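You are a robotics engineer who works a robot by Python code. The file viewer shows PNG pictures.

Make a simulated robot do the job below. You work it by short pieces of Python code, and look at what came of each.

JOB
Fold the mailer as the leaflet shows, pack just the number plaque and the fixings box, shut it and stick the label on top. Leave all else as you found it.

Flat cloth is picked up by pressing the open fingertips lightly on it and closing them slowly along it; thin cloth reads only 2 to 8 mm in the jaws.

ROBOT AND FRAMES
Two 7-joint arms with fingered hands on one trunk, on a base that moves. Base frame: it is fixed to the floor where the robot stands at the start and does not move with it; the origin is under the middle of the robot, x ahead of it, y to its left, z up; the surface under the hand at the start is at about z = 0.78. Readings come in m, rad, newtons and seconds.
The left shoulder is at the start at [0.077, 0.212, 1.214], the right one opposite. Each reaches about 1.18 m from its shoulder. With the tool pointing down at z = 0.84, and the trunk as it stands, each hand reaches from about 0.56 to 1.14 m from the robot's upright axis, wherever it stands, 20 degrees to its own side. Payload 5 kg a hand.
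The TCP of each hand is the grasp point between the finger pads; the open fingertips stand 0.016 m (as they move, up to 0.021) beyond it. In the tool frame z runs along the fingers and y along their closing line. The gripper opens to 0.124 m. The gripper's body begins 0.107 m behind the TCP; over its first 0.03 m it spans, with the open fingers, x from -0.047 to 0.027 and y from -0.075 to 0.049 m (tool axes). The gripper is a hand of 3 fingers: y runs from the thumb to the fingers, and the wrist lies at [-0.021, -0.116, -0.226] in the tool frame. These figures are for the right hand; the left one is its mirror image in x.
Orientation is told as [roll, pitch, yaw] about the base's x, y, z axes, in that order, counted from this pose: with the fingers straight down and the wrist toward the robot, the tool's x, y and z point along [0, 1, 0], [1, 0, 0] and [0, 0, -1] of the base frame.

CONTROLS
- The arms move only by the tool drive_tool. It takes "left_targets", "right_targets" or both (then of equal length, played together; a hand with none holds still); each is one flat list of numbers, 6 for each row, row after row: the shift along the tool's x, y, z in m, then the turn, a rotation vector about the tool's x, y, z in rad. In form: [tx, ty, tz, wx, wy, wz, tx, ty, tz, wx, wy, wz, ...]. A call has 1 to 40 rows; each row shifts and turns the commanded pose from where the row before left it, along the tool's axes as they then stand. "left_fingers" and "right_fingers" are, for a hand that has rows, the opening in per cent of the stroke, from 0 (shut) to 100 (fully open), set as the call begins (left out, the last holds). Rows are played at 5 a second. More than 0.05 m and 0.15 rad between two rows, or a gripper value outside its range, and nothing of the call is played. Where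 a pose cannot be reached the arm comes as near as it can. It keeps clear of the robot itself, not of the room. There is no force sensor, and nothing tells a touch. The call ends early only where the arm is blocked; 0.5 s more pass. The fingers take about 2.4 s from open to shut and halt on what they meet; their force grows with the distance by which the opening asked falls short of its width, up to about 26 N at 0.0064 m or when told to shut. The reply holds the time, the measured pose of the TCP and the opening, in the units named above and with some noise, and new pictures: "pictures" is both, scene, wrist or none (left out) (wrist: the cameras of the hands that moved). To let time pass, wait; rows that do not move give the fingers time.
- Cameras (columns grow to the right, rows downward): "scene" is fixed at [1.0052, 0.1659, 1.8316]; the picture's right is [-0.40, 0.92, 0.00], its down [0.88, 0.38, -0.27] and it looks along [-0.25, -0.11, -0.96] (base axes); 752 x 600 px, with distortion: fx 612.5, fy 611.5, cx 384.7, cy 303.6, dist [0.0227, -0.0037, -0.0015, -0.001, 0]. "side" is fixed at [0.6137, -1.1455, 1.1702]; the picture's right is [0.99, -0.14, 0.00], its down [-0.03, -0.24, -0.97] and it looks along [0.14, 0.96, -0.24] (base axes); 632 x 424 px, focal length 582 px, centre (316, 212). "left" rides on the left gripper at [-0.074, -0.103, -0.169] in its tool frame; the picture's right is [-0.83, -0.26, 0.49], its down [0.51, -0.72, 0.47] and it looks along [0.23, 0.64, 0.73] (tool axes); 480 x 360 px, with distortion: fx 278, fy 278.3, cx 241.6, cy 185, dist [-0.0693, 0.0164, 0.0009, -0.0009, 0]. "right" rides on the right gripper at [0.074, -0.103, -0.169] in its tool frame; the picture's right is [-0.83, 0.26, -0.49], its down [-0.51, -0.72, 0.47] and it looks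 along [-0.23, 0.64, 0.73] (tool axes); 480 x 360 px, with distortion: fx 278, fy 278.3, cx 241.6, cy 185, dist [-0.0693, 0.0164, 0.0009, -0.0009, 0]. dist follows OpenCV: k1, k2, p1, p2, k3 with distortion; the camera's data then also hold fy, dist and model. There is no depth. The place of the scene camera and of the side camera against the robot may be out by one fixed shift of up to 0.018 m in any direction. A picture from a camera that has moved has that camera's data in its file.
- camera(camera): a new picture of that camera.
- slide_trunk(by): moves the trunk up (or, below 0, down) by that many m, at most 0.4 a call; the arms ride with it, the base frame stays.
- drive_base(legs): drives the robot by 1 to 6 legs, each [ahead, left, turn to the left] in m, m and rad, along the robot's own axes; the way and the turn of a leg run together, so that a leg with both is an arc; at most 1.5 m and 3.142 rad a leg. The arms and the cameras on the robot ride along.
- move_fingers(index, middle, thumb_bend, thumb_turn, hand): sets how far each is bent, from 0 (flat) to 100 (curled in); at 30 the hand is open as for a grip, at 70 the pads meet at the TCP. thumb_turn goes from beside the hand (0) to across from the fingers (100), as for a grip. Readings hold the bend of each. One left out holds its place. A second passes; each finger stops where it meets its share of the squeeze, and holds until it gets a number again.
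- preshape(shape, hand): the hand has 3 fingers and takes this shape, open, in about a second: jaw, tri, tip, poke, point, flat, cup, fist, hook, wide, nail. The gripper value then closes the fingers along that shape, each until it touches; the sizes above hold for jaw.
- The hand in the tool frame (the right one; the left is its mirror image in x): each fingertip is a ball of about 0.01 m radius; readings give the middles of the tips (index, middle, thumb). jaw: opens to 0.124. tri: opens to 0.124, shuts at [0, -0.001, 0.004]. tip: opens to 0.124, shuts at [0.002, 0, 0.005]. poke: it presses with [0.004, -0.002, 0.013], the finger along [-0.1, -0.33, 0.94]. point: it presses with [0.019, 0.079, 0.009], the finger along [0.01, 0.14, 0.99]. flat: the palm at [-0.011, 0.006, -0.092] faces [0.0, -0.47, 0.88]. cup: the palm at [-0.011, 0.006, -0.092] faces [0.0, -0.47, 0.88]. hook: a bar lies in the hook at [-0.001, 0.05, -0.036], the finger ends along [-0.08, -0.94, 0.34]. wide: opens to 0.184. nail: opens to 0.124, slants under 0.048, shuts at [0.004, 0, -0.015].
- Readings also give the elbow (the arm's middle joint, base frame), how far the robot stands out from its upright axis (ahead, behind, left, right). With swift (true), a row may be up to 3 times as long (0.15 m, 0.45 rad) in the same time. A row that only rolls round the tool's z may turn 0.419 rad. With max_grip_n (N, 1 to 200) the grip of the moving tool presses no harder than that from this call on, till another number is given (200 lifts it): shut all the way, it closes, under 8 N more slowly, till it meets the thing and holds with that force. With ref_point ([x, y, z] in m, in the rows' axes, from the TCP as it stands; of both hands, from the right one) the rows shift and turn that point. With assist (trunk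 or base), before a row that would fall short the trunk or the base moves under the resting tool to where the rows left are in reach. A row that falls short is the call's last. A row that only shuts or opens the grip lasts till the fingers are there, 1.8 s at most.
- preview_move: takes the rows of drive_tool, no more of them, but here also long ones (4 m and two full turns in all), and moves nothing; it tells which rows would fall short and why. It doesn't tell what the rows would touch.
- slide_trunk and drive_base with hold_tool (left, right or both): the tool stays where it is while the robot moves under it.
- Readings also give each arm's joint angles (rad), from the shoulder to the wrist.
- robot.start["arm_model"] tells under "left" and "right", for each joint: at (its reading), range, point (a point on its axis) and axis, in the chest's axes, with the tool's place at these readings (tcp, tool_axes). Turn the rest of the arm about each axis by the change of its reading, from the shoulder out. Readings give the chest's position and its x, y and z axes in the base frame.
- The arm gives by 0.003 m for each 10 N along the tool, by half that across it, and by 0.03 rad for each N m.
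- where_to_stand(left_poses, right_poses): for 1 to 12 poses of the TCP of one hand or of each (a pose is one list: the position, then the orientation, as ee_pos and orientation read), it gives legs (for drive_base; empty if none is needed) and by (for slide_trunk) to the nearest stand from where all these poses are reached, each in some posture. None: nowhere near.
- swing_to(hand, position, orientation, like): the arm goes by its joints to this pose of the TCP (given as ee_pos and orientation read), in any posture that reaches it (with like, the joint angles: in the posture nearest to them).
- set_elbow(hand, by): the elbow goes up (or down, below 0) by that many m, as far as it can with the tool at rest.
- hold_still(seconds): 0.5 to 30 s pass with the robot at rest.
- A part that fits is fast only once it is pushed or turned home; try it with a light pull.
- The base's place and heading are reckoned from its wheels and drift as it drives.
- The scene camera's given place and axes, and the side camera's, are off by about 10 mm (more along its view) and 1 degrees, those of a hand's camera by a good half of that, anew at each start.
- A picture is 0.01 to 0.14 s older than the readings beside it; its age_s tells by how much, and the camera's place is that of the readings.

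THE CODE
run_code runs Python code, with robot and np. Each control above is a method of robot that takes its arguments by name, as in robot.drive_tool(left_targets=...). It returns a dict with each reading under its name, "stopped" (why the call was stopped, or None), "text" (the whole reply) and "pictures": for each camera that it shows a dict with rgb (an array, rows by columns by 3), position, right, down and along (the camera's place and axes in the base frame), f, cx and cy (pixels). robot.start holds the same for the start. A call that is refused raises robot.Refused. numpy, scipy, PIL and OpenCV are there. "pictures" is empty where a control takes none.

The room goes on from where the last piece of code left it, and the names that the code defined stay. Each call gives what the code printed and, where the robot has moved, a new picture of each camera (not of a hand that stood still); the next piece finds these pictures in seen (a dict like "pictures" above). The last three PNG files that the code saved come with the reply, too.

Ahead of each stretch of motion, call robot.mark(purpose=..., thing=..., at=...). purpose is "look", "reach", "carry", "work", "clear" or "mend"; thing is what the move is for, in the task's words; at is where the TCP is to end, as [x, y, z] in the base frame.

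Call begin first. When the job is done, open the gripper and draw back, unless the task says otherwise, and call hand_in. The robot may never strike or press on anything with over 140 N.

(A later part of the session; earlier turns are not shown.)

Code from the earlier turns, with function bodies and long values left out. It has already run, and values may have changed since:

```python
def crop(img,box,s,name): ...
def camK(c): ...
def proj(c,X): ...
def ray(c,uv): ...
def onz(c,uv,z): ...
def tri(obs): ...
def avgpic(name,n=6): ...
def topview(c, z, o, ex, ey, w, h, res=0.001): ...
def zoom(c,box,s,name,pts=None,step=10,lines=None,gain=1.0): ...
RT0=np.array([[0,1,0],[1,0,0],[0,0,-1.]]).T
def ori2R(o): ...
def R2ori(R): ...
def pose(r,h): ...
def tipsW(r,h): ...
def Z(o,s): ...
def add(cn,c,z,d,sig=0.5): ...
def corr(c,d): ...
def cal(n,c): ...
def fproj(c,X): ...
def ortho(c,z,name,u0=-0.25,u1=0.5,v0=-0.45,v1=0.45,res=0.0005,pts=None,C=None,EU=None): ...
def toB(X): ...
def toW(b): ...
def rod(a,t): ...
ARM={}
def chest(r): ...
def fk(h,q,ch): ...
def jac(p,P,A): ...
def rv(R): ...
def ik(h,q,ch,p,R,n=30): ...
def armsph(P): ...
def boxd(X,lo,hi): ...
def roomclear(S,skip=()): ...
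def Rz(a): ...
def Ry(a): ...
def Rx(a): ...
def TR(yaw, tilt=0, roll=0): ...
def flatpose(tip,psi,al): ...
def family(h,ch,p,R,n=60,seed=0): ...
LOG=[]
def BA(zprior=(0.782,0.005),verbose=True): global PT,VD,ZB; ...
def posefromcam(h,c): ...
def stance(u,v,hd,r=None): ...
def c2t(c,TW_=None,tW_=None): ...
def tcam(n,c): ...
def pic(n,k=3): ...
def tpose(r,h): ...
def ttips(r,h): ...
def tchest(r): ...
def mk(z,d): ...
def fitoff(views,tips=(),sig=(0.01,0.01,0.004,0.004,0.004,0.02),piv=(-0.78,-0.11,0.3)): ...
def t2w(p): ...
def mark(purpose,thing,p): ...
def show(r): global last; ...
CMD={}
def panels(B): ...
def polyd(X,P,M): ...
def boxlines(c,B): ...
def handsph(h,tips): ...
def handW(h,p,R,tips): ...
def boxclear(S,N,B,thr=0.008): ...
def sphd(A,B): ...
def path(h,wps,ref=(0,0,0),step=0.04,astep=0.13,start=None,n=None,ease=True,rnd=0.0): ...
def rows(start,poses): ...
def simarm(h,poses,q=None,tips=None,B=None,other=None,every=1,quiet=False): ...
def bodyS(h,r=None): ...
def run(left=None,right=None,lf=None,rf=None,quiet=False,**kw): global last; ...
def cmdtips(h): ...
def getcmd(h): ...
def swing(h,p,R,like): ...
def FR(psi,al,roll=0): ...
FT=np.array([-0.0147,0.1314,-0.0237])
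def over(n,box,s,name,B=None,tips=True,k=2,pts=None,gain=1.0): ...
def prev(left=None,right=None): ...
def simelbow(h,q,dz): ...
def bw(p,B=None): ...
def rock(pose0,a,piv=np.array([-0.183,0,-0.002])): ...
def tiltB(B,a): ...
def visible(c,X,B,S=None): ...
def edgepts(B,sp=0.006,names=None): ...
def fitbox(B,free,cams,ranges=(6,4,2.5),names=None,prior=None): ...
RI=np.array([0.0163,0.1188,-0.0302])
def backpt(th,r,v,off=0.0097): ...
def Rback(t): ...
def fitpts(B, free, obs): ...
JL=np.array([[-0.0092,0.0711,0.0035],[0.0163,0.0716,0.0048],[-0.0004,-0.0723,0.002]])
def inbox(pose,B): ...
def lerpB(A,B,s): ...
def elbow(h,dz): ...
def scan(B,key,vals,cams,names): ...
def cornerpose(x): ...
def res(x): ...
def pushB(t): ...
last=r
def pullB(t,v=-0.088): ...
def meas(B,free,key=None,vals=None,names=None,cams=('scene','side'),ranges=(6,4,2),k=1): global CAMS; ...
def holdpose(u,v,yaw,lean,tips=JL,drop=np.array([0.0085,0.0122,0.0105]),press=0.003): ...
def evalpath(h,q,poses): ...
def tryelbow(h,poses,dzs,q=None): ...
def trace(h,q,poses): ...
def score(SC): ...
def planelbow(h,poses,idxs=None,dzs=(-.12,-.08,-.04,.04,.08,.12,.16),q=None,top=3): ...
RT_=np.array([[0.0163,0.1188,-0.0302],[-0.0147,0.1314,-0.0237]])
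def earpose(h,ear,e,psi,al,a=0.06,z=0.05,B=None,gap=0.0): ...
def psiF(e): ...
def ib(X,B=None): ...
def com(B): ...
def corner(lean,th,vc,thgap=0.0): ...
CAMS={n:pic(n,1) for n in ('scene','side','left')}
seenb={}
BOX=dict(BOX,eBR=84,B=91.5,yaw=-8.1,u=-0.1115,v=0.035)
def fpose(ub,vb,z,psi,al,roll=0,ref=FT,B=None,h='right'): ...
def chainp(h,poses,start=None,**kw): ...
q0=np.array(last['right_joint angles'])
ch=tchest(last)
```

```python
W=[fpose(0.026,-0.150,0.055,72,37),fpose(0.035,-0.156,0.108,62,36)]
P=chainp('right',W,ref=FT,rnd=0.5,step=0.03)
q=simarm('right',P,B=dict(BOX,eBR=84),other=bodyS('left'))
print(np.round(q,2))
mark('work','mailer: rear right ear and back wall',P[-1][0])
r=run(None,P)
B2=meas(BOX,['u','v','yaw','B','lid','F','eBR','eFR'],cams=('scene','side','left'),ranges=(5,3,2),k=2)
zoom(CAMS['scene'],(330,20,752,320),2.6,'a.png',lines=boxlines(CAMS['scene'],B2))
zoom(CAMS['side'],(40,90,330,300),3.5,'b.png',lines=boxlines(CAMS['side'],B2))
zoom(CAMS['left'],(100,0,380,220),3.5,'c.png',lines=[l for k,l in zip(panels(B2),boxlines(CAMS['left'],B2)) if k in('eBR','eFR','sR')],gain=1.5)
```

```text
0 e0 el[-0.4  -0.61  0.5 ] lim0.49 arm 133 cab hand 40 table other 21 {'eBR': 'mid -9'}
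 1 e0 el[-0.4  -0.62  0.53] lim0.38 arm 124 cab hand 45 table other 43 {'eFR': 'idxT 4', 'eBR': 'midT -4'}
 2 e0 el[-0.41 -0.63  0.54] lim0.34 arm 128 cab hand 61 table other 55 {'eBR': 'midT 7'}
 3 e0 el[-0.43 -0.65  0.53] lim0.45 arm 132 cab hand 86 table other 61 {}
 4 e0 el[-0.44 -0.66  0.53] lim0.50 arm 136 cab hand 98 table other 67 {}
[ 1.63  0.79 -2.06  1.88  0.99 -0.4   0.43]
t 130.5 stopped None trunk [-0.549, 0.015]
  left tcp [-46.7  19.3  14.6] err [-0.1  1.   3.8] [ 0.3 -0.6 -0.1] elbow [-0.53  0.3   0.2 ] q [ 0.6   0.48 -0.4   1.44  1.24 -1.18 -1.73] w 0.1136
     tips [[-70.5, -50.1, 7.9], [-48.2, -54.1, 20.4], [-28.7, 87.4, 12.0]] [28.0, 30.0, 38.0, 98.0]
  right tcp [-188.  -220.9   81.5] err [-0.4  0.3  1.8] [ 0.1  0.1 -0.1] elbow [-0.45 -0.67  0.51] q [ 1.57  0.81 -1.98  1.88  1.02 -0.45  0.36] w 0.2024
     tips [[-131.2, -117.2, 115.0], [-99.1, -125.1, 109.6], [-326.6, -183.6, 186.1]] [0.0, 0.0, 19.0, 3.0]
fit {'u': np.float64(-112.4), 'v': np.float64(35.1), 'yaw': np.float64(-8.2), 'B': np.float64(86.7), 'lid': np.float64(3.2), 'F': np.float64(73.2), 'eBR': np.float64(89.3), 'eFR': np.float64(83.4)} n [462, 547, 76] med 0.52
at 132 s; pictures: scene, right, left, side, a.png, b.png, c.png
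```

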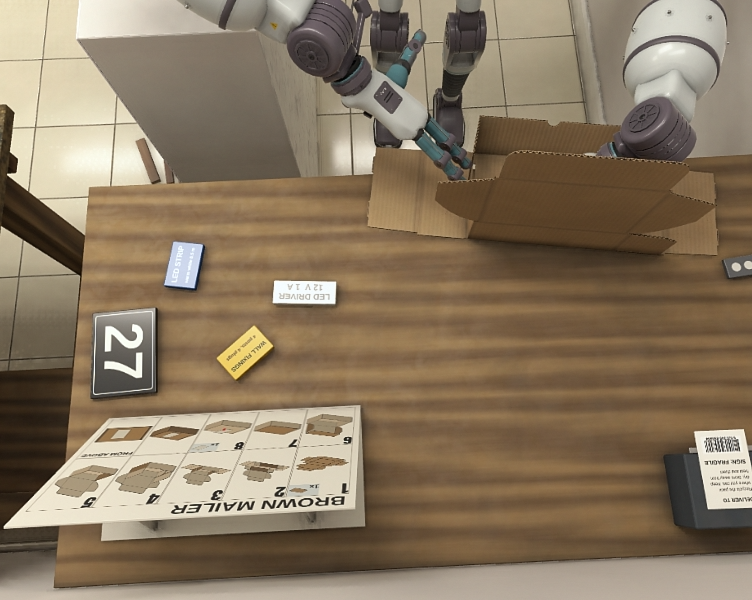

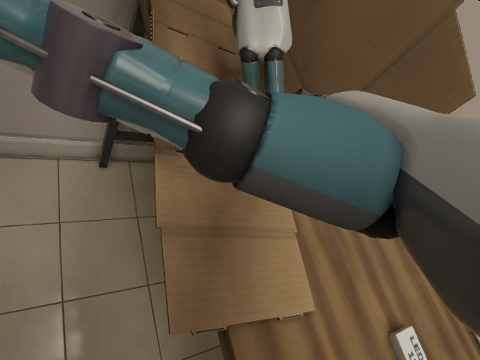

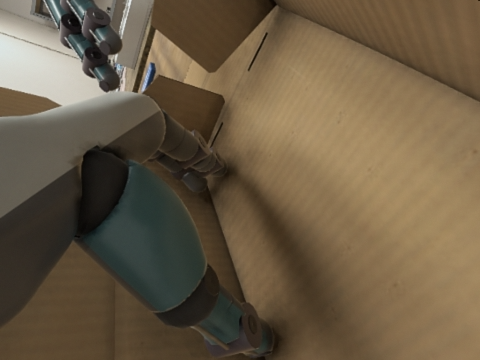

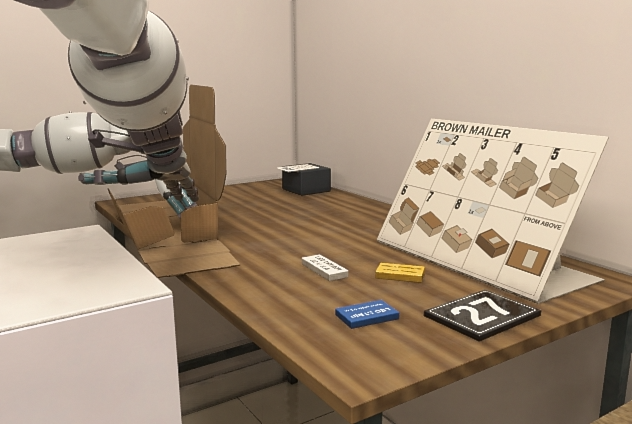

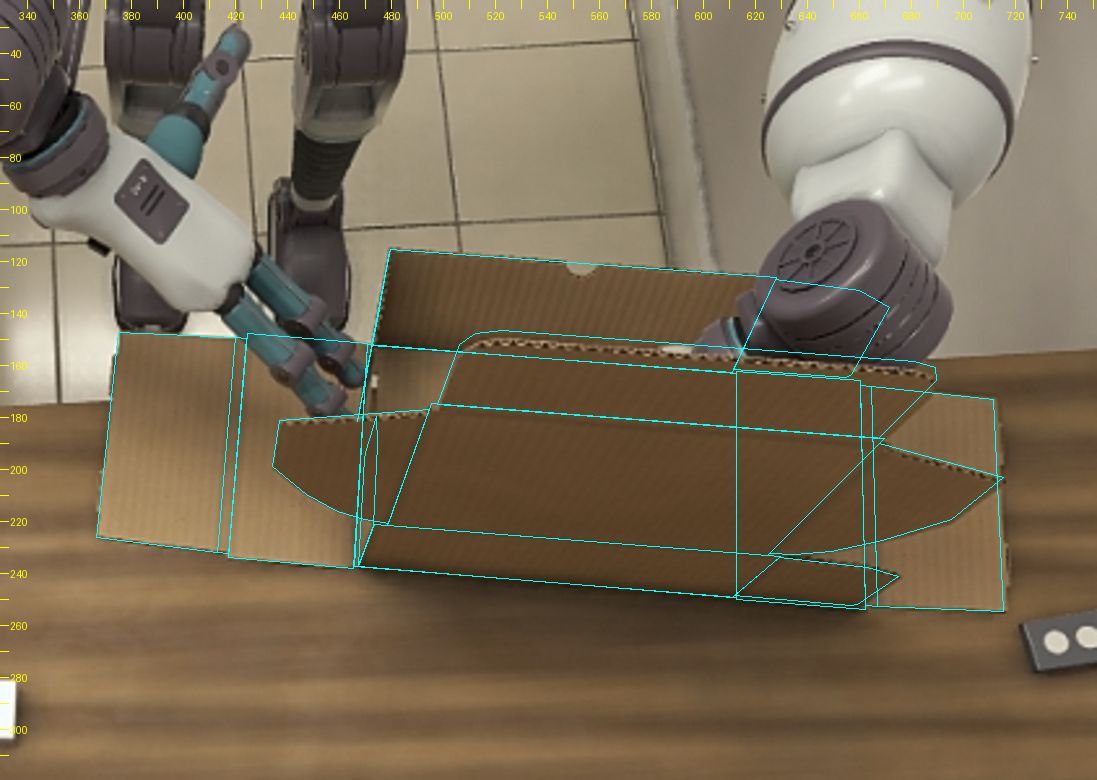

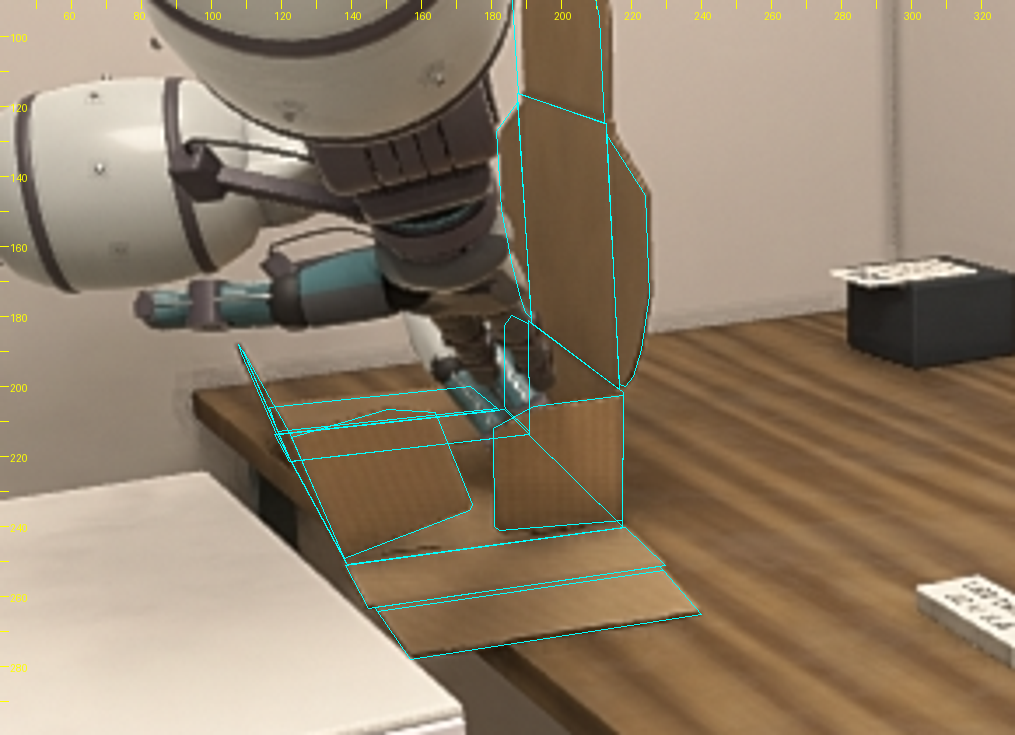

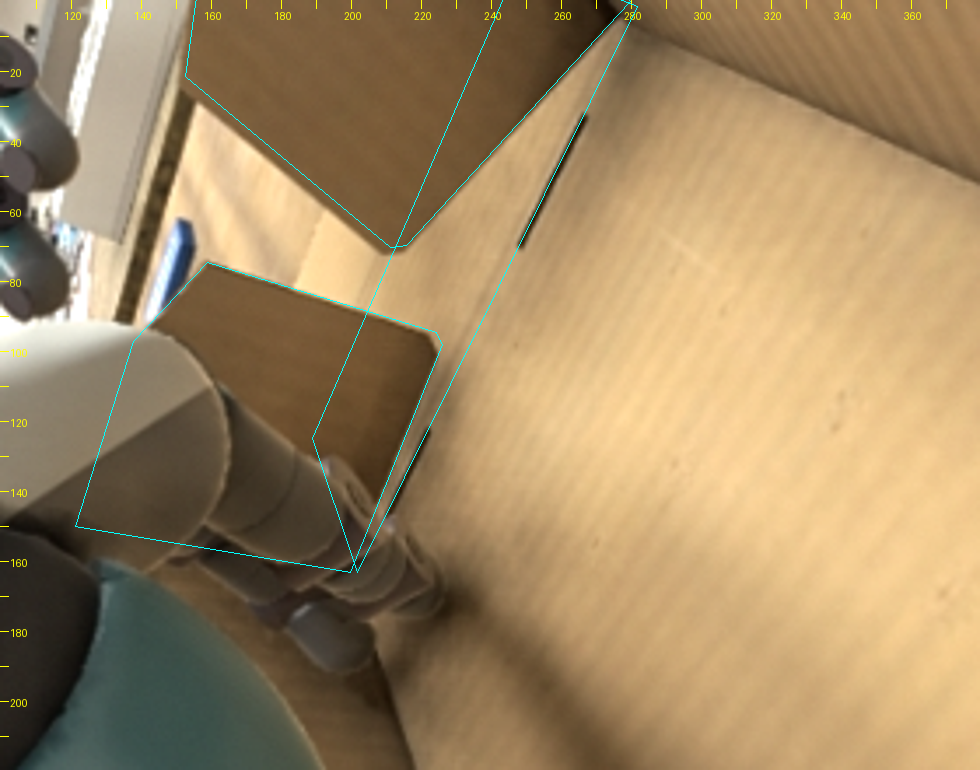

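```python
BOX=dict(B2,eBR=88.,lid=2.,B=87.)
from scipy.optimize import minimize
def jawtips(b,tb=None):
    tb=b if tb is None else tb
    bs=[0,18,30,50,70]
    I_=np.array([[16.3,118.8,-30.2],[11,91,-5],[9.2,71.1,3.5],[8.3,40.1,4.7],[8,10,5]]);M_=np.array([[-15.1,131.1,-24.2],[-15.4,96.3,-1.3],[-16.2,71.6,4.8],[-16,40.6,5],[-16,10,5]]);T_=np.array([[0,-72.3,2],[0,-72.3,2],[0,-72.3,2],[0,-41,3.3],[0,-11,4]])
    f=lambda A,x:[np.interp(x,bs,A[:,j]) for j in range(3)]
    return np.array([f(I_,b),f(M_,b),f(T_,tb)])/1000
FLAT=np.array([[16.3,118.8,-30.2],[-15.1,131.1,-24.2],[133.3,-48.0,-104.9]])/1000
def dense(S,N):
    o=[];n=[]
    for i in range(len(S)):
        o.append(S[i]);n.append(N[i])
        if i+1<len(S) and N[i] in('idx','mid','thb'):
            for t in(1/3,2/3):o.append(S[i]*(1-t)+S[i+1]*t);n.append(N[i])
    return np.array(o),n
def flap2d(x):
    s,t,i=np.radians(x);d=lambda a:np.array([-np.cos(a),np.sin(a)])
    P0=np.array([0,-1.]);P1=P0+88*d(s);P2=P1+8*d(s+t);P3=P2+85.6*d(s+t+i);return P0,P1,P2,P3
def segd(Q,A,B_):
    e=B_-A;L=np.linalg.norm(e);e=e/L;n=np.array([-e[1],e[0]]);a=(Q-A)@e;c=(Q-A)@n   # n: outer side
    ex=np.maximum(0,np.maximum(-a,a-L));return np.where((ex==0)&(c>-14),c,np.hypot(ex,c)),a
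def rollsim(poses,tipsl,x0=(0,0,0),xp0=(0,0,0),h='right',B=None,sub=4,Y=40.,verbose=True,start=None):
    B=BOX if B is None else B;x=np.array(x0,float);xp=np.array(xp0,float);k=0.235/np.radians(40);sg=1 if h=='right' else -1;out=[]
    prevS=None
    for j,((p,R),tp) in enumerate(zip(poses,tipsl)):
        S,N=dense(*handW(h,p,R,np.array(tp)*([1,1,1] if h=='right' else [-1,1,1])));S=np.c_[ib(S[:,:3],B),S[:,3]]*1000
        for a in (np.arange(1,sub+1)/sub if prevS is not None else [1]):
            Sx=S if prevS is None else prevS*(1-a)+S*a
            Q=np.c_[sg*Sx[:,1]+132.7,Sx[:,2]];rr=[np.sqrt(np.maximum(Sx[:,3]**2-np.maximum(0,np.abs(Sx[:,0])-hw)**2,0)) for hw in(87.5,84,82)]
            def pens(x):
                P=flap2d(x);o=[]
                for m in range(3):
                    d,al=segd(Q,P[m],P[m+1]);o.append((np.where(rr[m]>0,np.maximum(0,rr[m]+1-d),0),al))
                return o,P
            def E(x):
                o,P=pens(x);d=np.radians(x-xp);y=np.radians(Y);e=np.where(np.abs(d)<y,0.5*k*d*d,k*y*(np.abs(d)-y/2)+0.02*k*(np.abs(d)-y)**2).sum()*1000
                e+=sum(0.5*2*q.max()**2 for q,_ in o)+0.5*20*max(0,x[0]-91.5)**2+0.5*20*max(0,-x[0])**2+0.5*10*max(0,1.5-P[3][1])**2*(x.sum()>180)+0.5*10*max(0,5.7-P[3][0])**2*(x.sum()>200)
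                if x.sum()>120:
                    for m in(1,2):
                        dd,al=segd(np.array([[3.,85.]]),P[m+1],P[m]);e+=0.5*10*max(0,1-dd[0])**2
                return e
            x=minimize(E,x,method='Powell',options=dict(xtol=0.02,ftol=1e-6,direc=np.array([[1,0,0],[0,1,-1],[0,0,1.]])*0.5)).x if False else minimize(E,x,method='L-BFGS-B',bounds=[(a_-14,a_+14) for a_ in x],options=dict(eps=1e-4)).x
            xp=np.clip(xp,x-Y,x+Y)
        prevS=S;o,P=pens(x)
        cs=['%s@%s r%.0f u%.0f %.1fN'%(N[q.argmax()],'wti'[m],al[q.argmax()],S[q.argmax(),0],2*q.max()) for m,(q,al) in enumerate(o) if q.max()>0.02]
        if verbose:print(j,np.round(x),'phi %.0f'%x.sum(),'tip',np.round(P[3]),cs)
        out.append((x.copy(),xp.copy()))
    return out
def yz(y,z): return (y-132.7)/1000,z/1000
W1=[fpose(-0.06,-0.215,0.075,30,34),fpose(-0.108,-0.255,0.02,10,32),fpose(-0.098,-0.26,-0.005,6,32),fpose(-0.053,-0.26,-0.034,5,32)]
P1=chainp('right',W1,ref=FT,rnd=0.35)
q1=simarm('right',P1,B=BOX,other=bodyS('left'));print(np.round(q1,2))
planelbow('right',P1)
```

```text
0 e0 el[-0.46 -0.68  0.49] lim0.58 arm 116 cab hand 96 table other 72 {}
 1 e0 el[-0.49 -0.69  0.46] lim0.49 arm 95 cab hand 90 table other 88 {}
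 2 e0 el[-0.51 -0.7   0.43] lim0.41 arm 82 cab hand 83 table other 106 {}
 3 e0 el[-0.53 -0.7   0.4 ] lim0.34 arm 72 cab hand 76 table other 126 {}
 4 e0 el[-0.54 -0.69  0.38] lim0.29 arm 64 cab hand 70 table other 147 {}
 5 e0 el[-0.55 -0.68  0.35] lim0.27 arm 45 cab hand 62 table other 166 {}
 6 e0 el[-0.56 -0.67  0.32] lim0.27 arm 27 cab hand 58 table other 182 {}
 7 e0 el[-0.58 -0.65  0.29] lim0.29 arm 15 cab hand 63 table other 199 {}
 8 e0 el[-0.58 -0.63  0.27] lim0.37 arm 0 cab hand 53 table other 200 {'iR': 'midT 3'}
 9 e0 el[-0.57 -0.62  0.27] lim0.45 arm -9 cab hand 25 table other 186 {'sR': 'idx 6', 'tR': 'idx 4', 'iR': 'mid -1'}
10 e0 el[-0.56 -0.62  0.27] lim0.49 arm -13 cab hand 10 table other 179 {'sR': 'idx 6', 'tR': 'idx 2', 'iR': 'mid -2'}
[ 0.81  0.7  -1.61  2.02 -0.16 -1.32  1.64]
at None dz 0 score -0.27 clear -13 lim 0.27 err 0 dq 0.24
at 6 dz 0.12 score 0.75 clear 38 lim 0.27 err 0 dq 0.24
at 6 dz 0.16 score 0.73 clear 45 lim 0.18 err 0 dq 0.24
at 4 dz 0.16 score 0.68 clear 48 lim 0.17 err 0 dq 0.24
at 132 s; pictures: none, as the robot has not moved
```

```python
PRE=fpose(-0.110,-0.255,0.012,8,32)
P2=chainp('right',[fpose(-0.098,-0.256,-0.008,6,32),fpose(-0.053,-0.256,-0.038,5,32)],start=PRE,ref=FT,n=3,ease=False)
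def tipw(ub,y,z,psi,al,ref=FT): return fpose(ub,*yz(y,z),psi,al,ref=ref)
WL=[tipw(-0.053,-122,-5,5,32),tipw(-0.053,-116,25,8,32),tipw(-0.05,-102,58,18,32),tipw(-0.04,-86,92,34,33),tipw(-0.02,-62,122,52,34),tipw(0.0,-30,142,68,35),tipw(0.012,4,150,80,36),tipw(0.015,28,148,86,36)]
P3=chainp('right',WL,start=P2[-1],ref=FT,rnd=0.5,step=0.025)
print(len(P3))
q0=np.array(last['right_joint angles']);qq=simarm('right',P1[:9],quiet=True);qq=ik('right',qq,ch,*PRE)[0]
for dz in(0.06,0.09,0.12):
    qa=simelbow('right',qq,dz);qb,s1=evalpath('right',qa,P2);qc,s2=evalpath('right',qb,P3)
    print(dz,np.round(qa,2),s1,'|',s2,np.round(qc,2))
o=rollsim(P2+P3,[FLAT]*(len(P2)+len(P3)))
```

```text
15
0.06 [ 1.1   0.69 -1.99  2.2  -0.11 -1.46  1.86] clear 19 lim 0.38 err 0 j6 1.35 dq 0.07 el [-0.48 -0.6   0.33] | clear 26 lim 0.05 err 0 j6 0.10 dq 1.28 el [-0.4  -0.62  0.56] [ 1.74  0.67 -2.08  1.71  2.01 -0.46 -0.76]
0.09 [ 1.23  0.63 -2.15  2.2  -0.07 -1.47  1.99] clear 35 lim 0.38 err 0 j6 1.36 dq 0.07 el [-0.44 -0.59  0.36] | clear 40 lim 0.04 err 0 j6 0.09 dq 1.31 el [-0.4  -0.62  0.56] [ 1.73  0.68 -2.07  1.71  1.99 -0.47 -0.75]
0.12 [ 1.35  0.56 -2.28  2.2  -0.03 -1.48  2.11] clear 49 lim 0.30 err 0 j6 1.36 dq 0.07 el [-0.41 -0.56  0.38] | clear 54 lim 0.04 err 0 j6 0.09 dq 1.31 el [-0.4  -0.62  0.56] [ 1.73  0.68 -2.07  1.71  1.99 -0.47 -0.75]
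0 [0. 0. 0.] phi 0 tip [-182.   -1.] []
1 [0. 0. 0.] phi 0 tip [-182.   -1.] []
2 [0. 0. 0.] phi 0 tip [-182.   -1.] []
3 [4. 1. 1.] phi 6 tip [-181.   15.] ['idx@t r7 u-92 0.1N', 'mid@i r29 u-86 0.1N']
4 [18.  1. -0.] phi 19 tip [-172.   57.] ['idx@t r7 u-88 1.1N']
5 [30.  3.  0.] phi 33 tip [-155.   94.] ['idx@t r11 u-89 1.8N', 'idx@i r3 u-89 0.2N']
6 [40.  6.  3.] phi 49 tip [-129.  126.] ['idx@i r8 u-87 2.3N']
7 [47.  8.  5.] phi 61 tip [-105.  145.] ['idx@i r15 u-84 2.2N']
8 [53.  8.  5.] phi 65 tip [-93. 154.] ['idxT@i r12 u-70 2.2N']
9 [56. 10.  8.] phi 74 tip [-75. 162.] ['idxT@i r21 u-68 2.1N']
10 [59. 13. 10.] phi 82 tip [-60. 167.] ['idxT@i r29 u-62 2.0N']
11 [61. 15. 12.] phi 88 tip [-47. 169.] ['idxT@i r38 u-56 1.9N']
12 [63. 17. 14.] phi 94 tip [-35. 171.] ['idxT@i r46 u-49 1.8N']
13 [66. 18. 16.] phi 100 tip [-23. 172.] ['idxT@i r53 u-40 1.8N']
14 [71. 18. 16.] phi 105 tip [ -7. 173.] ['midT@i r52 u2 1.8N']
15 [77. 19. 17.] phi 113 tip [ 15. 172.] ['midT@i r56 u9 1.7N']
16 [85. 19. 17.] phi 121 tip [ 39. 168.] ['midT@i r58 u14 1.7N']
17 [89. 19. 17.] phi 126 tip [ 51. 164.] ['midT@i r59 u15 1.7N']
at 132 s; pictures: none, as the robot has not moved
```

```python
qa=simelbow('right',qq,0.09);qb,_=evalpath('right',qa,P2)
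base=[(-0.053,-122,-5),(-0.053,-114,25),(-0.05,-98,55),(-0.045,-78,84),(-0.03,-52,112),(-0.01,-24,134),(0.005,4,146),(0.012,28,146)]
for name,ps,als in [('a',[5,8,16,28,42,56,70,80],[32,30,26,22,19,17,16,16]),
                    ('b',[5,6,12,20,30,42,55,68],[32,30,26,22,19,17,16,16]),
                    ('c',[5,8,16,28,42,56,70,80],[32,27,20,14,10,8,8,8]),
                    ('d',[5,6,12,20,30,42,55,68],[32,27,20,14,10,8,8,8]),
                    ('e',[5,6,12,20,30,42,55,68],[32,32,30,28,26,25,24,24])]:
    WL=[tipw(*b,ps_,al_) for b,ps_,al_ in zip(base,ps,als)]
    P3=chainp('right',WL,start=P2[-1],ref=FT,rnd=0.5,step=0.025)
    qc,s2=evalpath('right',qb,P3);print(name,len(P3),s2,np.round(qc,2))
```

```text
a 14 clear 40 lim 0.31 err 0 j6 0.04 dq 0.22 el [-0.46 -0.66  0.44] [ 1.38  0.79 -1.81  1.69 -0.74  0.28  1.81]
b 14 clear 39 lim 0.33 err 0 j6 0.10 dq 0.19 el [-0.44 -0.66  0.49] [ 1.54  0.77 -2.08  1.84 -0.63 -0.1   1.89]
c 14 clear 17 lim 0.06 err 79 j6 0.21 dq 0.54 el [-0.42 -0.64  0.48] [ 1.53  0.71 -2.14  1.82 -1.8  -0.21  2.94]
d 14 clear 35 lim 0.22 err 0 j6 0.18 dq 0.35 el [-0.46 -0.66  0.45] [ 1.41  0.78 -2.    1.78 -1.61 -0.18  2.78]
e 14 clear 39 lim 0.29 err 0 j6 0.14 dq 0.17 el [-0.41 -0.63  0.56] [ 1.75  0.69 -2.28  1.88 -0.08 -0.14  1.5 ]
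at 132 s; pictures: none, as the robot has not moved
```

```python
def jawpose(ub,y,z,b,tilt,psi=90,B=None):
    T=jawtips(b);return fpose(ub,*yz(y,z),psi,38-tilt,ref=(T[0]+T[1])/2,B=B)
def jawseq(keys,ub=0.005):
    K=np.array(keys,float);P=[];T=[]
    for k in K: P.append(jawpose(ub,*k));T.append(jawtips(k[2]))
    return P,T
for name,ps,als in [('f',[5,6,12,22,35,50,66,80],[32,34,37,40,42,42,40,38]),
                    ('g',[5,6,10,16,26,40,55,70],[32,33,35,37,38,38,38,38]),
                    ('h',[5,6,10,16,24,34,46,58],[32,33,35,37,38,38,38,38])]:
    WL=[tipw(*b,ps_,al_) for b,ps_,al_ in zip(base,ps,als)]
    P3=chainp('right',WL,start=P2[-1],ref=FT,rnd=0.5,step=0.025)
    qc,s2=evalpath('right',qb,P3);print(name,len(P3),s2,np.round(qc,2))
for tl in(0,12):
    keys=[(-20,128,30,0,80),(0,135,30,0,85),(22,135,30,tl*.3,90),(42,127,30,tl*.6,90),(56,112,33,tl,90),(62,96,37,tl,90),(63,82,41,tl,90),(61,69,45,tl,90),(56,58,49,tl*.8,90),(49,50,53,tl*.6,90),(41,44,57,tl*.4,90),(33,40,61,tl*.2,90),(26,38,65,0,90),(19,37,68,0,90),(17,37,69,0,90)]
    PJ,TJ=jawseq(keys)
    print(evalpath('right',qc,PJ))
    oo=rollsim(PJ,TJ,x0=(70,15,15),xp0=(49,0,0))
```

```text
f 15 clear 40 lim 0.05 err 0 j6 0.15 dq 0.91 el [-0.38 -0.6   0.61] [ 1.87  0.62 -2.27  1.79  1.87 -0.32 -0.45]
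g 14 clear 40 lim 0.06 err 0 j6 0.13 dq 0.19 el [-0.36 -0.56  0.67] [ 2.03  0.49 -2.51  1.89  0.88 -0.13  0.81]
h 13 clear 40 lim 0.28 err 0 j6 0.46 dq 0.15 el [-0.38 -0.61  0.61] [ 1.86  0.62 -2.26  2.    0.71 -0.46  1.  ]
(array([ 1.566,  0.434, -1.992,  1.47 ,  1.917, -0.502, -0.739]), 'clear 184 lim 0.46 err 0 j6 0.44 dq 1.42 el [-0.35 -0.52  0.49]')
0 [56.  1.  1.] phi 58 tip [-99. 151.] []
1 [49. -0. -0.] phi 49 tip [-119.  136.] []
2 [51.  1.  1.] phi 54 tip [-110.  143.] ['thb@i r91 u1 0.1N']
3 [57.  4.  4.] phi 65 tip [-89. 157.] ['thb@i r92 u-0 0.3N']
4 [49. -0. -0.] phi 49 tip [-119.  136.] []
5 [49. -0. -0.] phi 49 tip [-119.  136.] []
6 [49. -0. -0.] phi 49 tip [-119.  136.] []
7 [49. -0. -0.] phi 49 tip [-119.  136.] []
8 [49. -0. -0.] phi 49 tip [-119.  136.] []
9 [49. -0. -0.] phi 49 tip [-119.  136.] []
10 [49. -0. -0.] phi 49 tip [-119.  136.] []
11 [49. -0. -0.] phi 49 tip [-119.  136.] []
12 [49. -0. -0.] phi 49 tip [-119.  136.] []
13 [49. -0. -0.] phi 49 tip [-119.  136.] []
14 [49. -0. -0.] phi 49 tip [-119.  136.] []
(array([ 1.582,  0.427, -2.018,  1.47 ,  1.947, -0.485, -0.753]), 'clear 155 lim 0.46 err 0 j6 0.44 dq 1.42 el [-0.34 -0.52  0.49]')
0 [56.  1.  1.] phi 58 tip [-99. 151.] []
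1 [49. -0. -0.] phi 49 tip [-119.  136.] []
2 [51.  1.  1.] phi 54 tip [-110.  143.] ['thb@i r93 u1 0.1N']
3 [56.  4.  3.] phi 63 tip [-92. 155.] ['thb@i r91 u-1 0.3N']
4 [61.  7.  6.] phi 75 tip [-68. 166.] ['thb@i r97 u-4 0.5N']
5 [65.  9.  8.] phi 82 tip [-51. 171.] ['thb@i r94 u-5 0.6N']
6 [68. 10. 10.] phi 87 tip [-39. 174.] ['thb@i r92 u-6 0.7N']
7 [68. 11. 10.] phi 89 tip [-36. 174.] ['thb@i r89 u-7 8.5N']
8 [68. 12. 11.] phi 91 tip [-32. 174.] ['thbT@w r53 u1 5.0N', 'thb@t r-2 u-1 0.5N', 'thb@i r83 u-7 13.5N']
9 [69. 13. 12.] phi 94 tip [-27. 175.] ['thbT@w r49 u1 9.6N', 'thb@t r-2 u-1 4.0N', 'palm@i r96 u31 19.5N']
10 [70. 13. 12.] phi 96 tip [-22. 175.] ['thbT@w r45 u1 14.1N', 'thb@t r5 u-2 8.0N', 'palm@i r93 u31 22.3N']
11 [85. 28. 27.] phi 139 tip [ 60. 150.] ['idx@i r57 u-11 47.1N']
12 [89. 32. 31.] phi 152 tip [ 78. 134.] ['thbT@w r40 u1 3.1N', 'idx@i r48 u-10 44.5N']
13 [93. 37. 36.] phi 166 tip [ 93. 113.] ['thbT@w r39 u1 1.6N', 'idx@i r35 u-9 47.0N']
14 [88. 51. 50.] phi 190 tip [88. 78.] ['thbT@w r39 u1 10.4N', 'idx@i r42 u-9 44.7N']
at 132 s; pictures: none, as the robot has not moved
```

```python
base=[(-0.053,-122,-5),(-0.053,-114,25),(-0.05,-98,55),(-0.045,-78,84),(-0.03,-54,112),(-0.01,-30,134),(0.01,-4,148),(0.026,20,152)]
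WL=[tipw(*b,ps_,al_) for b,ps_,al_ in zip(base,[5,6,10,16,24,35,48,60],[32,33,35,37,38,38,38,38])]
P3=chainp('right',WL,start=P2[-1],ref=FT,rnd=0.5,step=0.025)
qc,s2=evalpath('right',qb,P3);print(len(P3),s2,np.round(qc,2))
SW=[P3[-1]]*4;TSW=[FLAT*(1-a)+jawtips(30)*a for a in(.25,.5,.75,1)]
o=rollsim(P2+P3+SW,[FLAT]*(len(P2)+len(P3))+TSW)
print(np.round((ib(P3[-1][0]+jawtips(30)@P3[-1][1].T,BOX)+[0,0.1327,0])*1000))
for tl in(0,12):
    keys=[(-14,126,30,0,67),(6,133,30,0,74),(25,133,30,tl*.3,81),(43,125,30,tl*.6,87),(56,112,33,tl,90),(62,96,37,tl,90),(63,82,41,tl,90),(61,69,45,tl,90),(56,58,49,tl*.8,90),(49,50,53,tl*.6,90),(41,44,57,tl*.4,90),(33,40,61,tl*.2,90),(26,38,65,0,90),(19,37,68,0,90),(17,37,69,0,90)]
    PJ,TJ=jawseq(keys,ub=0.0)
    print(evalpath('right',qc,PJ))
    oo=rollsim([SW[-1]]+PJ,[TSW[-1]]+TJ,x0=o[-1][0],xp0=o[-1][1])
```

```text
13 clear 40 lim 0.24 err 0 j6 0.37 dq 0.17 el [-0.38 -0.6   0.63] [ 1.92  0.61 -2.33  1.96  0.79 -0.37  0.93]
0 [0. 0. 0.] phi 0 tip [-182.   -1.] []
1 [0. 0. 0.] phi 0 tip [-182.   -1.] []
2 [0. 0. 0.] phi 0 tip [-182.   -1.] []
3 [5. 1. 0.] phi 6 tip [-181.   15.] ['idx@t r7 u-92 0.2N', 'mid@i r29 u-86 0.1N']
4 [19.  1. -0.] phi 20 tip [-171.   60.] ['idx@t r7 u-88 1.2N']
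5 [33.  3.  0.] phi 36 tip [-150.  102.] ['idx@t r9 u-88 2.0N']
6 [45.  5.  2.] phi 53 tip [-118.  136.] ['idx@t r12 u-84 0.3N', 'idx@i r6 u-87 2.0N']
7 [56.  8.  5.] phi 69 tip [-83. 159.] ['idx@i r14 u-85 2.2N']
8 [65.  7.  3.] phi 75 tip [-61. 169.] ['idx@i r26 u-82 2.3N']
9 [73.  9.  7.] phi 89 tip [-29. 176.] ['idxT@i r18 u-58 2.1N']
10 [76. 13. 10.] phi 100 tip [ -6. 177.] ['idxT@i r31 u-49 2.0N']
11 [78. 16. 14.] phi 108 tip [  9. 174.] ['idxT@i r44 u-39 1.8N']
12 [79. 19. 16.] phi 114 tip [ 20. 171.] ['idxT@i r55 u-30 1.7N']
13 [80. 20. 18.] phi 119 tip [ 28. 169.] ['idxT@i r64 u-20 1.7N']
14 [82. 21. 19.] phi 123 tip [ 37. 166.] ['idxT@i r69 u-12 1.6N']
15 [83. 22. 20.] phi 125 tip [ 41. 164.] ['idxT@i r71 u-7 1.6N']
16 [84. 19. 17.] phi 120 tip [ 36. 168.] ['idxT@i r59 u-12 1.7N']
17 [84. 17. 14.] phi 115 tip [ 27. 172.] ['idxT@i r47 u-16 1.8N']
18 [82. 14. 12.] phi 108 tip [ 15. 176.] ['idxT@i r38 u-20 1.8N']
19 [80. 11.  9.] phi 100 tip [ -1. 178.] ['idxT@i r30 u-25 1.8N']
[[ -25.  -20.  125.]
 [  -3.  -33.  124.]
 [ -89. -149.  126.]]
(array([ 1.609,  0.419, -2.062,  1.485,  1.978, -0.453, -0.756]), 'clear 184 lim 0.09 err 0 j6 0.13 dq 0.83 el [-0.34 -0.52  0.5 ]')
0 [80. 11.  9.] phi 100 tip [ -1. 178.] ['idxT@i r30 u-25 1.8N']
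1 [84. 13. 10.] phi 107 tip [ 16. 176.] ['idxT@i r31 u-12 2.0N']
2 [89. 15. 12.] phi 117 tip [ 39. 171.] ['idxT@i r38 u-12 1.9N']
3 [92. 21. 18.] phi 131 tip [ 62. 159.] ['idxT@i r44 u-13 2.4N']
4 [92. 32. 27.] phi 151 tip [ 81. 136.] ['midT@i r46 u13 3.5N']
5 [92. 42. 36.] phi 169 tip [ 92. 109.] ['midT@i r51 u13 4.1N']
6 [82. 65. 37.] phi 184 tip [80. 85.] ['midT@i r67 u13 3.2N']
7 [79. 76. 38.] phi 193 tip [74. 70.] ['midT@i r72 u12 3.3N']
8 [83. 83. 39.] phi 205 tip [75. 52.] ['midT@i r66 u12 3.7N']
9 [86. 91. 39.] phi 216 tip [70. 36.] ['idxT@i r61 u-12 3.9N']
10 [ 87. 100.  40.] phi 227 tip [61. 24.] ['idxT@i r57 u-12 4.1N']
11 [ 87. 100.  50.] phi 237 tip [50. 14.] ['idxT@i r56 u-12 4.3N']
12 [ 87. 100.  60.] phi 246 tip [38.  8.] ['idxT@i r54 u-12 4.4N']
13 [ 87. 101.  66.] phi 255 tip [26.  3.] ['thbT@w r41 u-4 5.7N', 'idxT@i r52 u-12 4.5N']
14 [87. 99. 76.] phi 262 tip [15.  1.] ['thbT@w r39 u-4 9.6N', 'idxT@i r51 u-12 5.3N']
15 [87. 97. 80.] phi 265 tip [12.  1.] ['thbT@w r39 u-4 11.5N', 'idxT@i r50 u-12 5.3N']
(array([ 1.611,  0.418, -2.065,  1.485,  1.982, -0.451, -0.758]), 'clear 156 lim 0.09 err 0 j6 0.13 dq 0.83 el [-0.34 -0.52  0.5 ]')
0 [80. 11.  9.] phi 100 tip [ -1. 178.] ['idxT@i r30 u-25 1.8N']
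1 [84. 13. 10.] phi 107 tip [ 16. 176.] ['idxT@i r31 u-12 2.0N']
2 [89. 15. 12.] phi 117 tip [ 39. 171.] ['idxT@i r38 u-12 1.9N']
3 [92. 21. 18.] phi 131 tip [ 62. 159.] ['idxT@i r44 u-13 2.4N']
4 [92. 32. 27.] phi 151 tip [ 81. 136.] ['midT@i r46 u13 3.5N']
5 [92. 42. 36.] phi 169 tip [ 92. 109.] ['midT@i r51 u13 4.1N']
6 [83. 64. 37.] phi 184 tip [81. 85.] ['midT@i r67 u13 3.3N']
7 [79. 76. 38.] phi 193 tip [74. 70.] ['midT@i r73 u12 3.3N']
8 [83. 83. 39.] phi 205 tip [75. 52.] ['midT@i r66 u12 3.7N']
9 [86. 91. 39.] phi 216 tip [70. 36.] ['idxT@i r61 u-12 3.9N']
10 [ 87. 100.  41.] phi 227 tip [61. 23.] ['idxT@i r57 u-12 4.1N']
11 [ 87. 100.  51.] phi 237 tip [50. 14.] ['idxT@i r56 u-12 4.3N']
12 [ 87. 100.  60.] phi 246 tip [38.  8.] ['idxT@i r54 u-12 4.4N']
13 [ 87. 101.  66.] phi 255 tip [26.  3.] ['thbT@w r41 u-4 5.7N', 'idxT@i r52 u-12 4.5N']
14 [87. 99. 76.] phi 262 tip [15.  1.] ['thbT@w r39 u-4 9.6N', 'idxT@i r51 u-12 5.3N']
15 [87. 97. 80.] phi 265 tip [12.  1.] ['thbT@w r39 u-4 11.5N', 'idxT@i r50 u-12 5.3N']
at 132 s; pictures: none, as the robot has not moved
```

```python
def trace2(h,q,poses):
    ch=tchest(last);lim=ARM[h]['lim'];o=[]
    for p,R in poses:
        q2,e=ik(h,q,ch,p,R);P=fk(h,q2,ch)[2];o.append([roomclear(armsph(P))[0],np.minimum(q2-lim[:,0],lim[:,1]-q2).min(),e,abs(q2[5]),np.abs(q2-q).max(),P[3][2]]);q=q2
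    return q,np.array(o)
base=[(-0.053,-122,-5),(-0.053,-114,25),(-0.05,-98,55),(-0.045,-78,84),(-0.032,-54,108),(-0.012,-28,126),(0.008,-2,138),(0.024,22,144)]
JK=[(-10,122,30),(8,130,30),(26,131,30),(43,124,30),(56,112,33),(62,96,37),(63,82,41),(61,69,45),(56,58,49),(49,50,53),(41,44,57),(33,40,61),(26,38,65),(19,37,68),(17,37,69)]
def build(psm,alm,rl,ale):
    ps=np.interp(range(8),[0,3,7],[5,psm[0],psm[1]]);als=np.interp(range(8),[0,3,7],[32,alm[0],alm[1]]);rls=np.interp(range(8),[0,3,7],[0,rl[0],rl[1]])
    WL=[fpose(b[0],*yz(*b[1:]),a,c,d) for b,a,c,d in zip(base,ps,als,rls)]
    P3=chainp('right',WL,start=P2[-1],ref=FT,rnd=0.5,step=0.025)
    PJ=[]
    for j,(y,z,b) in enumerate(JK):
        T=jawtips(b);a=min(1,(j+1)/6);a2=min(1,(j+1)/12)
        R=Rz(BOX['yaw'])@FR(psm[1]+(90-psm[1])*a,alm[1]+(ale-alm[1])*a2,rl[1]+(rl[2]-rl[1])*a)
        PJ.append((bw([0.0,*yz(y,z)])-R@((T[0]+T[1])/2),R))
    return P3,PJ
res=[]
for psm in[(16,50),(16,65),(28,65),(28,80)]:
  for alm in[(36,38),(38,46),(30,30)]:
    for rl in[(0,0,0),(8,15,12),(-8,-15,-12)]:
        P3,PJ=build(psm,alm,rl,38);q,o_=trace2('right',qb,P3+PJ)
        res.append((min(o_[:,1].min()/0.3,o_[:,3].min()/0.3,0.3/o_[:,4].max(),o_[:,0].min()/0.03),psm,alm,rl,np.round([o_[:,0].min(),o_[:,1].min(),o_[:,3].min(),o_[:,4].max(),o_[:,5].max()],2),np.round(q,2)))
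for x in sorted(res,key=lambda x:-x[0])[:10]:print(x)
```

```text
(np.float64(0.9364452729069302), (16, 50), (38, 46), (8, 15, 12), array([0.04, 0.28, 0.41, 0.31, 0.63]), array([ 1.53,  0.43, -1.94,  1.42,  2.01, -0.58, -0.66]))
(np.float64(0.7615608537348411), (16, 50), (38, 46), (0, 0, 0), array([0.04, 0.23, 0.34, 0.35, 0.66]), array([ 1.6 ,  0.42, -2.05,  1.49,  1.97, -0.46, -0.75]))
(np.float64(0.5341653378227873), (16, 65), (38, 46), (8, 15, 12), array([0.04, 0.16, 0.31, 0.38, 0.67]), array([ 1.56,  0.42, -1.99,  1.42,  2.06, -0.55, -0.68]))
(np.float64(0.3952780293632539), (16, 50), (36, 38), (8, 15, 12), array([0.04, 0.13, 0.14, 0.76, 0.66]), array([ 1.54,  0.43, -1.96,  1.42,  2.03, -0.57, -0.67]))
(np.float64(0.3856859398183336), (28, 80), (38, 46), (8, 15, 12), array([0.04, 0.12, 0.26, 0.64, 0.67]), array([ 1.58,  0.41, -2.02,  1.42,  2.1 , -0.53, -0.7 ]))
(np.float64(0.30601720489676393), (16, 65), (36, 38), (8, 15, 12), array([0.04, 0.09, 0.15, 0.89, 0.66]), array([ 1.55,  0.43, -1.97,  1.42,  2.04, -0.56, -0.67]))
(np.float64(0.2547074475010058), (28, 65), (38, 46), (8, 15, 12), array([0.04, 0.08, 0.24, 0.45, 0.7 ]), array([ 1.57,  0.42, -2.01,  1.42,  2.08, -0.54, -0.69]))
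(np.float64(0.2178327593830076), (28, 80), (36, 38), (-8, -15, -12), array([0.04, 0.07, 0.09, 1.07, 0.66]), array([ 1.69,  0.39, -2.19,  1.55,  1.94, -0.31, -0.84]))
(np.float64(0.20776971626378743), (28, 65), (36, 38), (8, 15, 12), array([0.04, 0.06, 0.1 , 1.14, 0.67]), array([ 1.56,  0.42, -1.99,  1.42,  2.07, -0.55, -0.68]))
(np.float64(0.19929083888479435), (16, 50), (36, 38), (0, 0, 0), array([0.04, 0.06, 0.1 , 0.93, 0.69]), array([ 1.6 ,  0.42, -2.05,  1.49,  1.97, -0.46, -0.75]))
at 132 s; pictures: none, as the robot has not moved
```

```python
P3,PJ=build((16,50),(38,46),(5,10,0),38);TJ=[jawtips(k[2]) for k in JK]
q,o_=trace2('right',qb,P3+PJ);print(np.round([o_[:,0].min(),o_[:,1].min(),o_[:,3].min(),o_[:,4].max(),o_[:,5].max()],2))
ch=tchest(last);q0=np.array(last['right_joint angles'])
for a in np.linspace(0,1,9):
    qx=q0+(qa-q0)*a;p,R,Pj,_=fk('right',qx,ch);SH,N=handW('right',p,R,FLAT);SA=armsph(Pj)
    print(round(a,2),np.round(ib(p+R@FT,BOX)*1000),'arm %.0f hand %.0f'%(roomclear(SA)[0]*1000,roomclear(SH)[0]*1000),boxclear(np.r_[SH,SA],N+['arm']*len(SA),BOX,0.02))
HC=inbox(holdpose(0.005,0.060,-90,24,drop=np.array([0.0085,0.0122,0.0105]),press=0.0048),BOX)
print(np.round(ib(HC[0]+JL@HC[1].T,BOX)*1000,1))
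c0=CMD['left']
PLh=path('left',[(c0[0]+[-0.006,0.004,0.013],None),(HC[0]+[0,0,0.016],HC[1]),HC],n=6,rnd=0.2)
ql=simarm('left',PLh,B=BOX);SLh=np.r_[handW('left',*HC,JL)[0],armsph(fk('left',ql,ch)[2])]
print(boxclear(*handW('left',*HC,JL),dict(BOX,F=91),0.03))
SW=[P3[-1]]*4
o=rollsim(P2+P3+SW+PJ,[FLAT]*(len(P2)+len(P3))+TSW+TJ)
for j,((p,R),T,(x,_)) in enumerate(zip(P2+P3+SW+PJ,[FLAT]*(len(P2)+len(P3))+TSW+TJ,o)):
    S,N=handW('right',p,R,T);b=dict(BOX,sR=x[0],tR=x[1],iR=x[2]);c=boxclear(S,N,b,0.02);cl=boxclear(SLh,['L']*len(SLh),b,0.03)
    print(j,{k:v for k,v in c.items() if k not in('sR','tR','iR')},'LR %.0f'%(sphd(S,SLh)*1000),cl.get('iR',''),'room %.0f'%(roomclear(S)[0]*1000))
```

```text
[0.04 0.28 0.38 0.32 0.64]
0.0 [  36. -156.  108.] arm 129 hand 100 {}
0.12 [   4. -169.   54.] arm 104 hand 46 {'eFR': 'idxT 13'}
0.25 [ -22. -185.   12.] arm 84 hand 4 {'sR': 'midT 2'}
0.38 [ -43. -202.  -18.] arm 72 hand -10 {'sR': 'idx -9', 'tR': 'mid -2', 'iR': 'mid 6'}
0.5 [ -58. -217.  -34.] arm 66 hand 8 {'sR': 'mid -3', 'tR': 'mid -11', 'iR': 'mid -11'}
0.62 [ -71. -230.  -38.] arm 59 hand 23 {'sR': 'mid 9', 'tR': 'mid 4', 'iR': 'mid -0'}
0.75 [ -83. -240.  -31.] arm 53 hand 36 {'sR': 'mid 17', 'tR': 'mid 13', 'iR': 'mid 7'}
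0.88 [ -96. -248.  -14.] arm 49 hand 50 {'sR': 'idxT 19', 'tR': 'midT 15', 'iR': 'midT 7'}
1.0 [-111. -255.   11.] arm 49 hand 67 {'iR': 'midT 20'}
[[ -2.6 -11.2   3.7]
 [ 21.2 -11.7  12.9]
 [  6.1 132.2   5.7]]
 0 e0 el[-0.53  0.3   0.2 ] lim0.82 arm 104 wallL hand 6 table {'base': 'idxT 4', 'B': 'midT 5'}
 1 e0 el[-0.54  0.31  0.21] lim0.81 arm 90 wallL hand 10 table {}
 2 e0 el[-0.55  0.32  0.21] lim0.80 arm 77 wallL hand 11 table {}
 3 e0 el[-0.57  0.34  0.21] lim0.79 arm 63 wallL hand 11 table {}
 4 e0 el[-0.58  0.35  0.21] lim0.79 arm 54 wallL hand 6 table {'base': 'idxT 4', 'sL': 'thbT 7'}
 5 e0 el[-0.58  0.34  0.21] lim0.80 arm 56 wallL hand -5 table {'base': 'idxT -7', 'sL': 'thbT -3'}
{'base': 'idxT -6', 'F': 'palm 21', 'eFL': 'thb 28', 'sL': 'thbT -4'}
0 [0. 0. 0.] phi 0 tip [-182.   -1.] []
1 [0. 0. 0.] phi 0 tip [-182.   -1.] []
2 [0. 0. 0.] phi 0 tip [-182.   -1.] []
3 [5. 1. 0.] phi 6 tip [-181.   15.] ['idx@t r7 u-92 0.2N', 'mid@i r29 u-86 0.1N']
4 [19.  1. -0.] phi 20 tip [-171.   60.] ['idx@t r7 u-88 1.2N']
5 [33.  3.  0.] phi 36 tip [-150.  102.] ['idx@t r11 u-88 1.8N', 'idx@i r3 u-88 0.4N']
6 [45.  6.  3.] phi 55 tip [-116.  138.] ['idx@i r8 u-87 2.3N']
7 [56.  9.  6.] phi 71 tip [-81. 160.] ['idx@i r16 u-84 2.2N']
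8 [66.  7.  4.] phi 76 tip [-58. 170.] ['idxT@i r9 u-63 2.3N']
9 [74. 10.  7.] phi 91 tip [-25. 177.] ['idxT@i r19 u-57 2.1N']
10 [79. 13. 10.] phi 102 tip [  1. 177.] ['idxT@i r31 u-47 2.0N']
11 [82. 16. 13.] phi 111 tip [ 20. 174.] ['idxT@i r42 u-35 1.9N']
12 [85. 18. 16.] phi 119 tip [ 35. 169.] ['idxT@i r54 u-23 1.8N']
13 [87. 21. 18.] phi 126 tip [ 48. 164.] ['idxT@i r65 u-11 1.7N']
14 [88. 22. 20.] phi 129 tip [ 53. 161.] ['idxT@i r71 u-5 1.6N']
15 [88. 20. 17.] phi 125 tip [ 50. 164.] ['idxT@i r60 u-14 1.7N']
16 [89. 17. 15.] phi 121 tip [ 44. 168.] ['idxT@i r50 u-22 1.8N']
17 [88. 15. 13.] phi 116 tip [ 36. 172.] ['idxT@i r41 u-31 1.8N']
18 [87. 13. 10.] phi 110 tip [ 25. 175.] ['idxT@i r33 u-40 1.8N']
19 [88. 12.  9.] phi 109 tip [ 26. 176.] ['idxT@i r27 u-10 2.0N']
20 [92. 15. 13.] phi 120 tip [ 47. 169.] ['idxT@i r37 u-11 2.0N']
21 [92. 24. 20.] phi 135 tip [ 67. 154.] ['idxT@i r45 u-12 2.7N']
22 [92. 32. 28.] phi 152 tip [ 82. 134.] ['idxT@i r50 u-12 3.3N']
23 [92. 42. 35.] phi 169 tip [ 92. 110.] ['midT@i r49 u13 4.2N']
24 [82. 65. 37.] phi 184 tip [80. 85.] ['midT@i r67 u13 3.2N']
25 [79. 76. 38.] phi 193 tip [74. 70.] ['midT@i r72 u12 3.3N']
26 [83. 83. 39.] phi 205 tip [75. 52.] ['midT@i r66 u12 3.7N']
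27 [86. 91. 39.] phi 216 tip [70. 36.] ['midT@i r62 u12 3.9N']
28 [ 87. 100.  40.] phi 227 tip [61. 24.] ['idxT@i r57 u-12 4.1N']
29 [ 87. 100.  50.] phi 237 tip [50. 14.] ['idxT@i r56 u-12 4.3N']
30 [ 87. 100.  60.] phi 246 tip [38.  8.] ['idxT@i r54 u-12 4.4N']
31 [ 87. 101.  66.] phi 255 tip [26.  3.] ['thbT@w r41 u-4 5.7N', 'idxT@i r52 u-12 4.5N']
32 [87. 99. 76.] phi 262 tip [15.  1.] ['thbT@w r39 u-4 9.6N', 'idxT@i r51 u-12 5.3N']
33 [87. 97. 80.] phi 265 tip [12.  1.] ['thbT@w r39 u-4 11.5N', 'idxT@i r50 u-12 5.3N']
0 {} LR 219  room 51
1 {} LR 213  room 30
2 {} LR 208  room 9
3 {} LR 206  room 9
4 {} LR 201  room 8
5 {} LR 194  room 20
6 {} LR 183  room 39
7 {} LR 172  room 59
8 {} LR 160  room 78
9 {} LR 149  room 94
10 {} LR 137  room 108
11 {} LR 125  room 119
12 {} LR 114  room 128
13 {} LR 103  room 134
14 {} LR 98  room 136
15 {} LR 102  room 132
16 {} LR 107  room 127
17 {} LR 113  room 122
18 {} LR 120  room 117
19 {} LR 114  room 112
20 {} LR 102  room 120
21 {} LR 89  room 122
22 {} LR 72  room 115
23 {} LR 56  room 103
24 {} LR 45  room 88
25 {} LR 37  room 74
26 {} LR 31 L 28 room 61
27 {'eFR': 'thbT 16', 'eBR': 'thbT 20'} LR 28  room 50
28 {'eFR': 'thbT 10', 'eBR': 'thbT 15'} LR 30  room 42
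29 {'eFR': 'thbT 6', 'eBR': 'thbT 11'} LR 33  room 36
30 {'eFR': 'thbT 2', 'eBR': 'thbT 7'} LR 38  room 32
31 {'eFR': 'thbT -2', 'eBR': 'thbT 3'} LR 41  room 30
32 {'eFR': 'thbT -3', 'eBR': 'thbT 2'} LR 46  room 29
33 {'eFR': 'thbT -3', 'eBR': 'thbT 1'} LR 48  room 29
at 132 s; pictures: none, as the robot has not moved
```

```python
MID=fpose(-0.115,-0.235,0.10,22,35)
P0=chainp('right',[MID],ref=FT)
qm=simarm('right',P0,B=BOX);print(np.round(qm,2),np.round(qa,2))
for a in np.linspace(0,1,7):
    qx=qm+(qa-qm)*a;p,R,Pj,_=fk('right',qx,ch);SH,N=handW('right',p,R,FLAT);SA=armsph(Pj)
    print(round(a,2),np.round(ib(p+R@FT,BOX)*1000),'arm %.0f hand %.0f'%(roomclear(SA)[0]*1000,roomclear(SH)[0]*1000),boxclear(np.r_[SH,SA],N+['arm']*len(SA),BOX,0.02))
print(len(P0));prev(PLh,P0)
```

```text
0 e0 el[-0.46 -0.68  0.49] lim0.57 arm 118 cab hand 99 table {}
 1 e0 el[-0.49 -0.69  0.46] lim0.46 arm 103 cab hand 98 table {}
 2 e0 el[-0.51 -0.7   0.44] lim0.36 arm 96 cab hand 97 table {}
 3 e0 el[-0.53 -0.7   0.41] lim0.27 arm 91 cab hand 96 table {}
 4 e0 el[-0.54 -0.7   0.39] lim0.20 arm 87 cab hand 100 table {}
 5 e0 el[-0.55 -0.69  0.37] lim0.14 arm 80 cab hand 111 table {}
 6 e0 el[-0.55 -0.68  0.36] lim0.12 arm 76 cab hand 118 table {}
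[ 1.01  0.88 -1.69  2.39  0.05 -1.32  1.41] [ 1.23  0.63 -2.15  2.2  -0.07 -1.47  1.99]
0.0 [-115. -235.  100.] arm 76 hand 118 {}
0.17 [-116. -234.   80.] arm 68 hand 104 {}
0.33 [-118. -235.   63.] arm 62 hand 93 {}
0.5 [-118. -238.   46.] arm 57 hand 84 {}
0.67 [-117. -242.   32.] arm 53 hand 77 {}
0.83 [-115. -248.   20.] arm 51 hand 72 {}
1.0 [-111. -255.   11.] arm 49 hand 67 {'iR': 'midT 20'}
7
['every row is in reach']
at 134 s; pictures: scene, side
```

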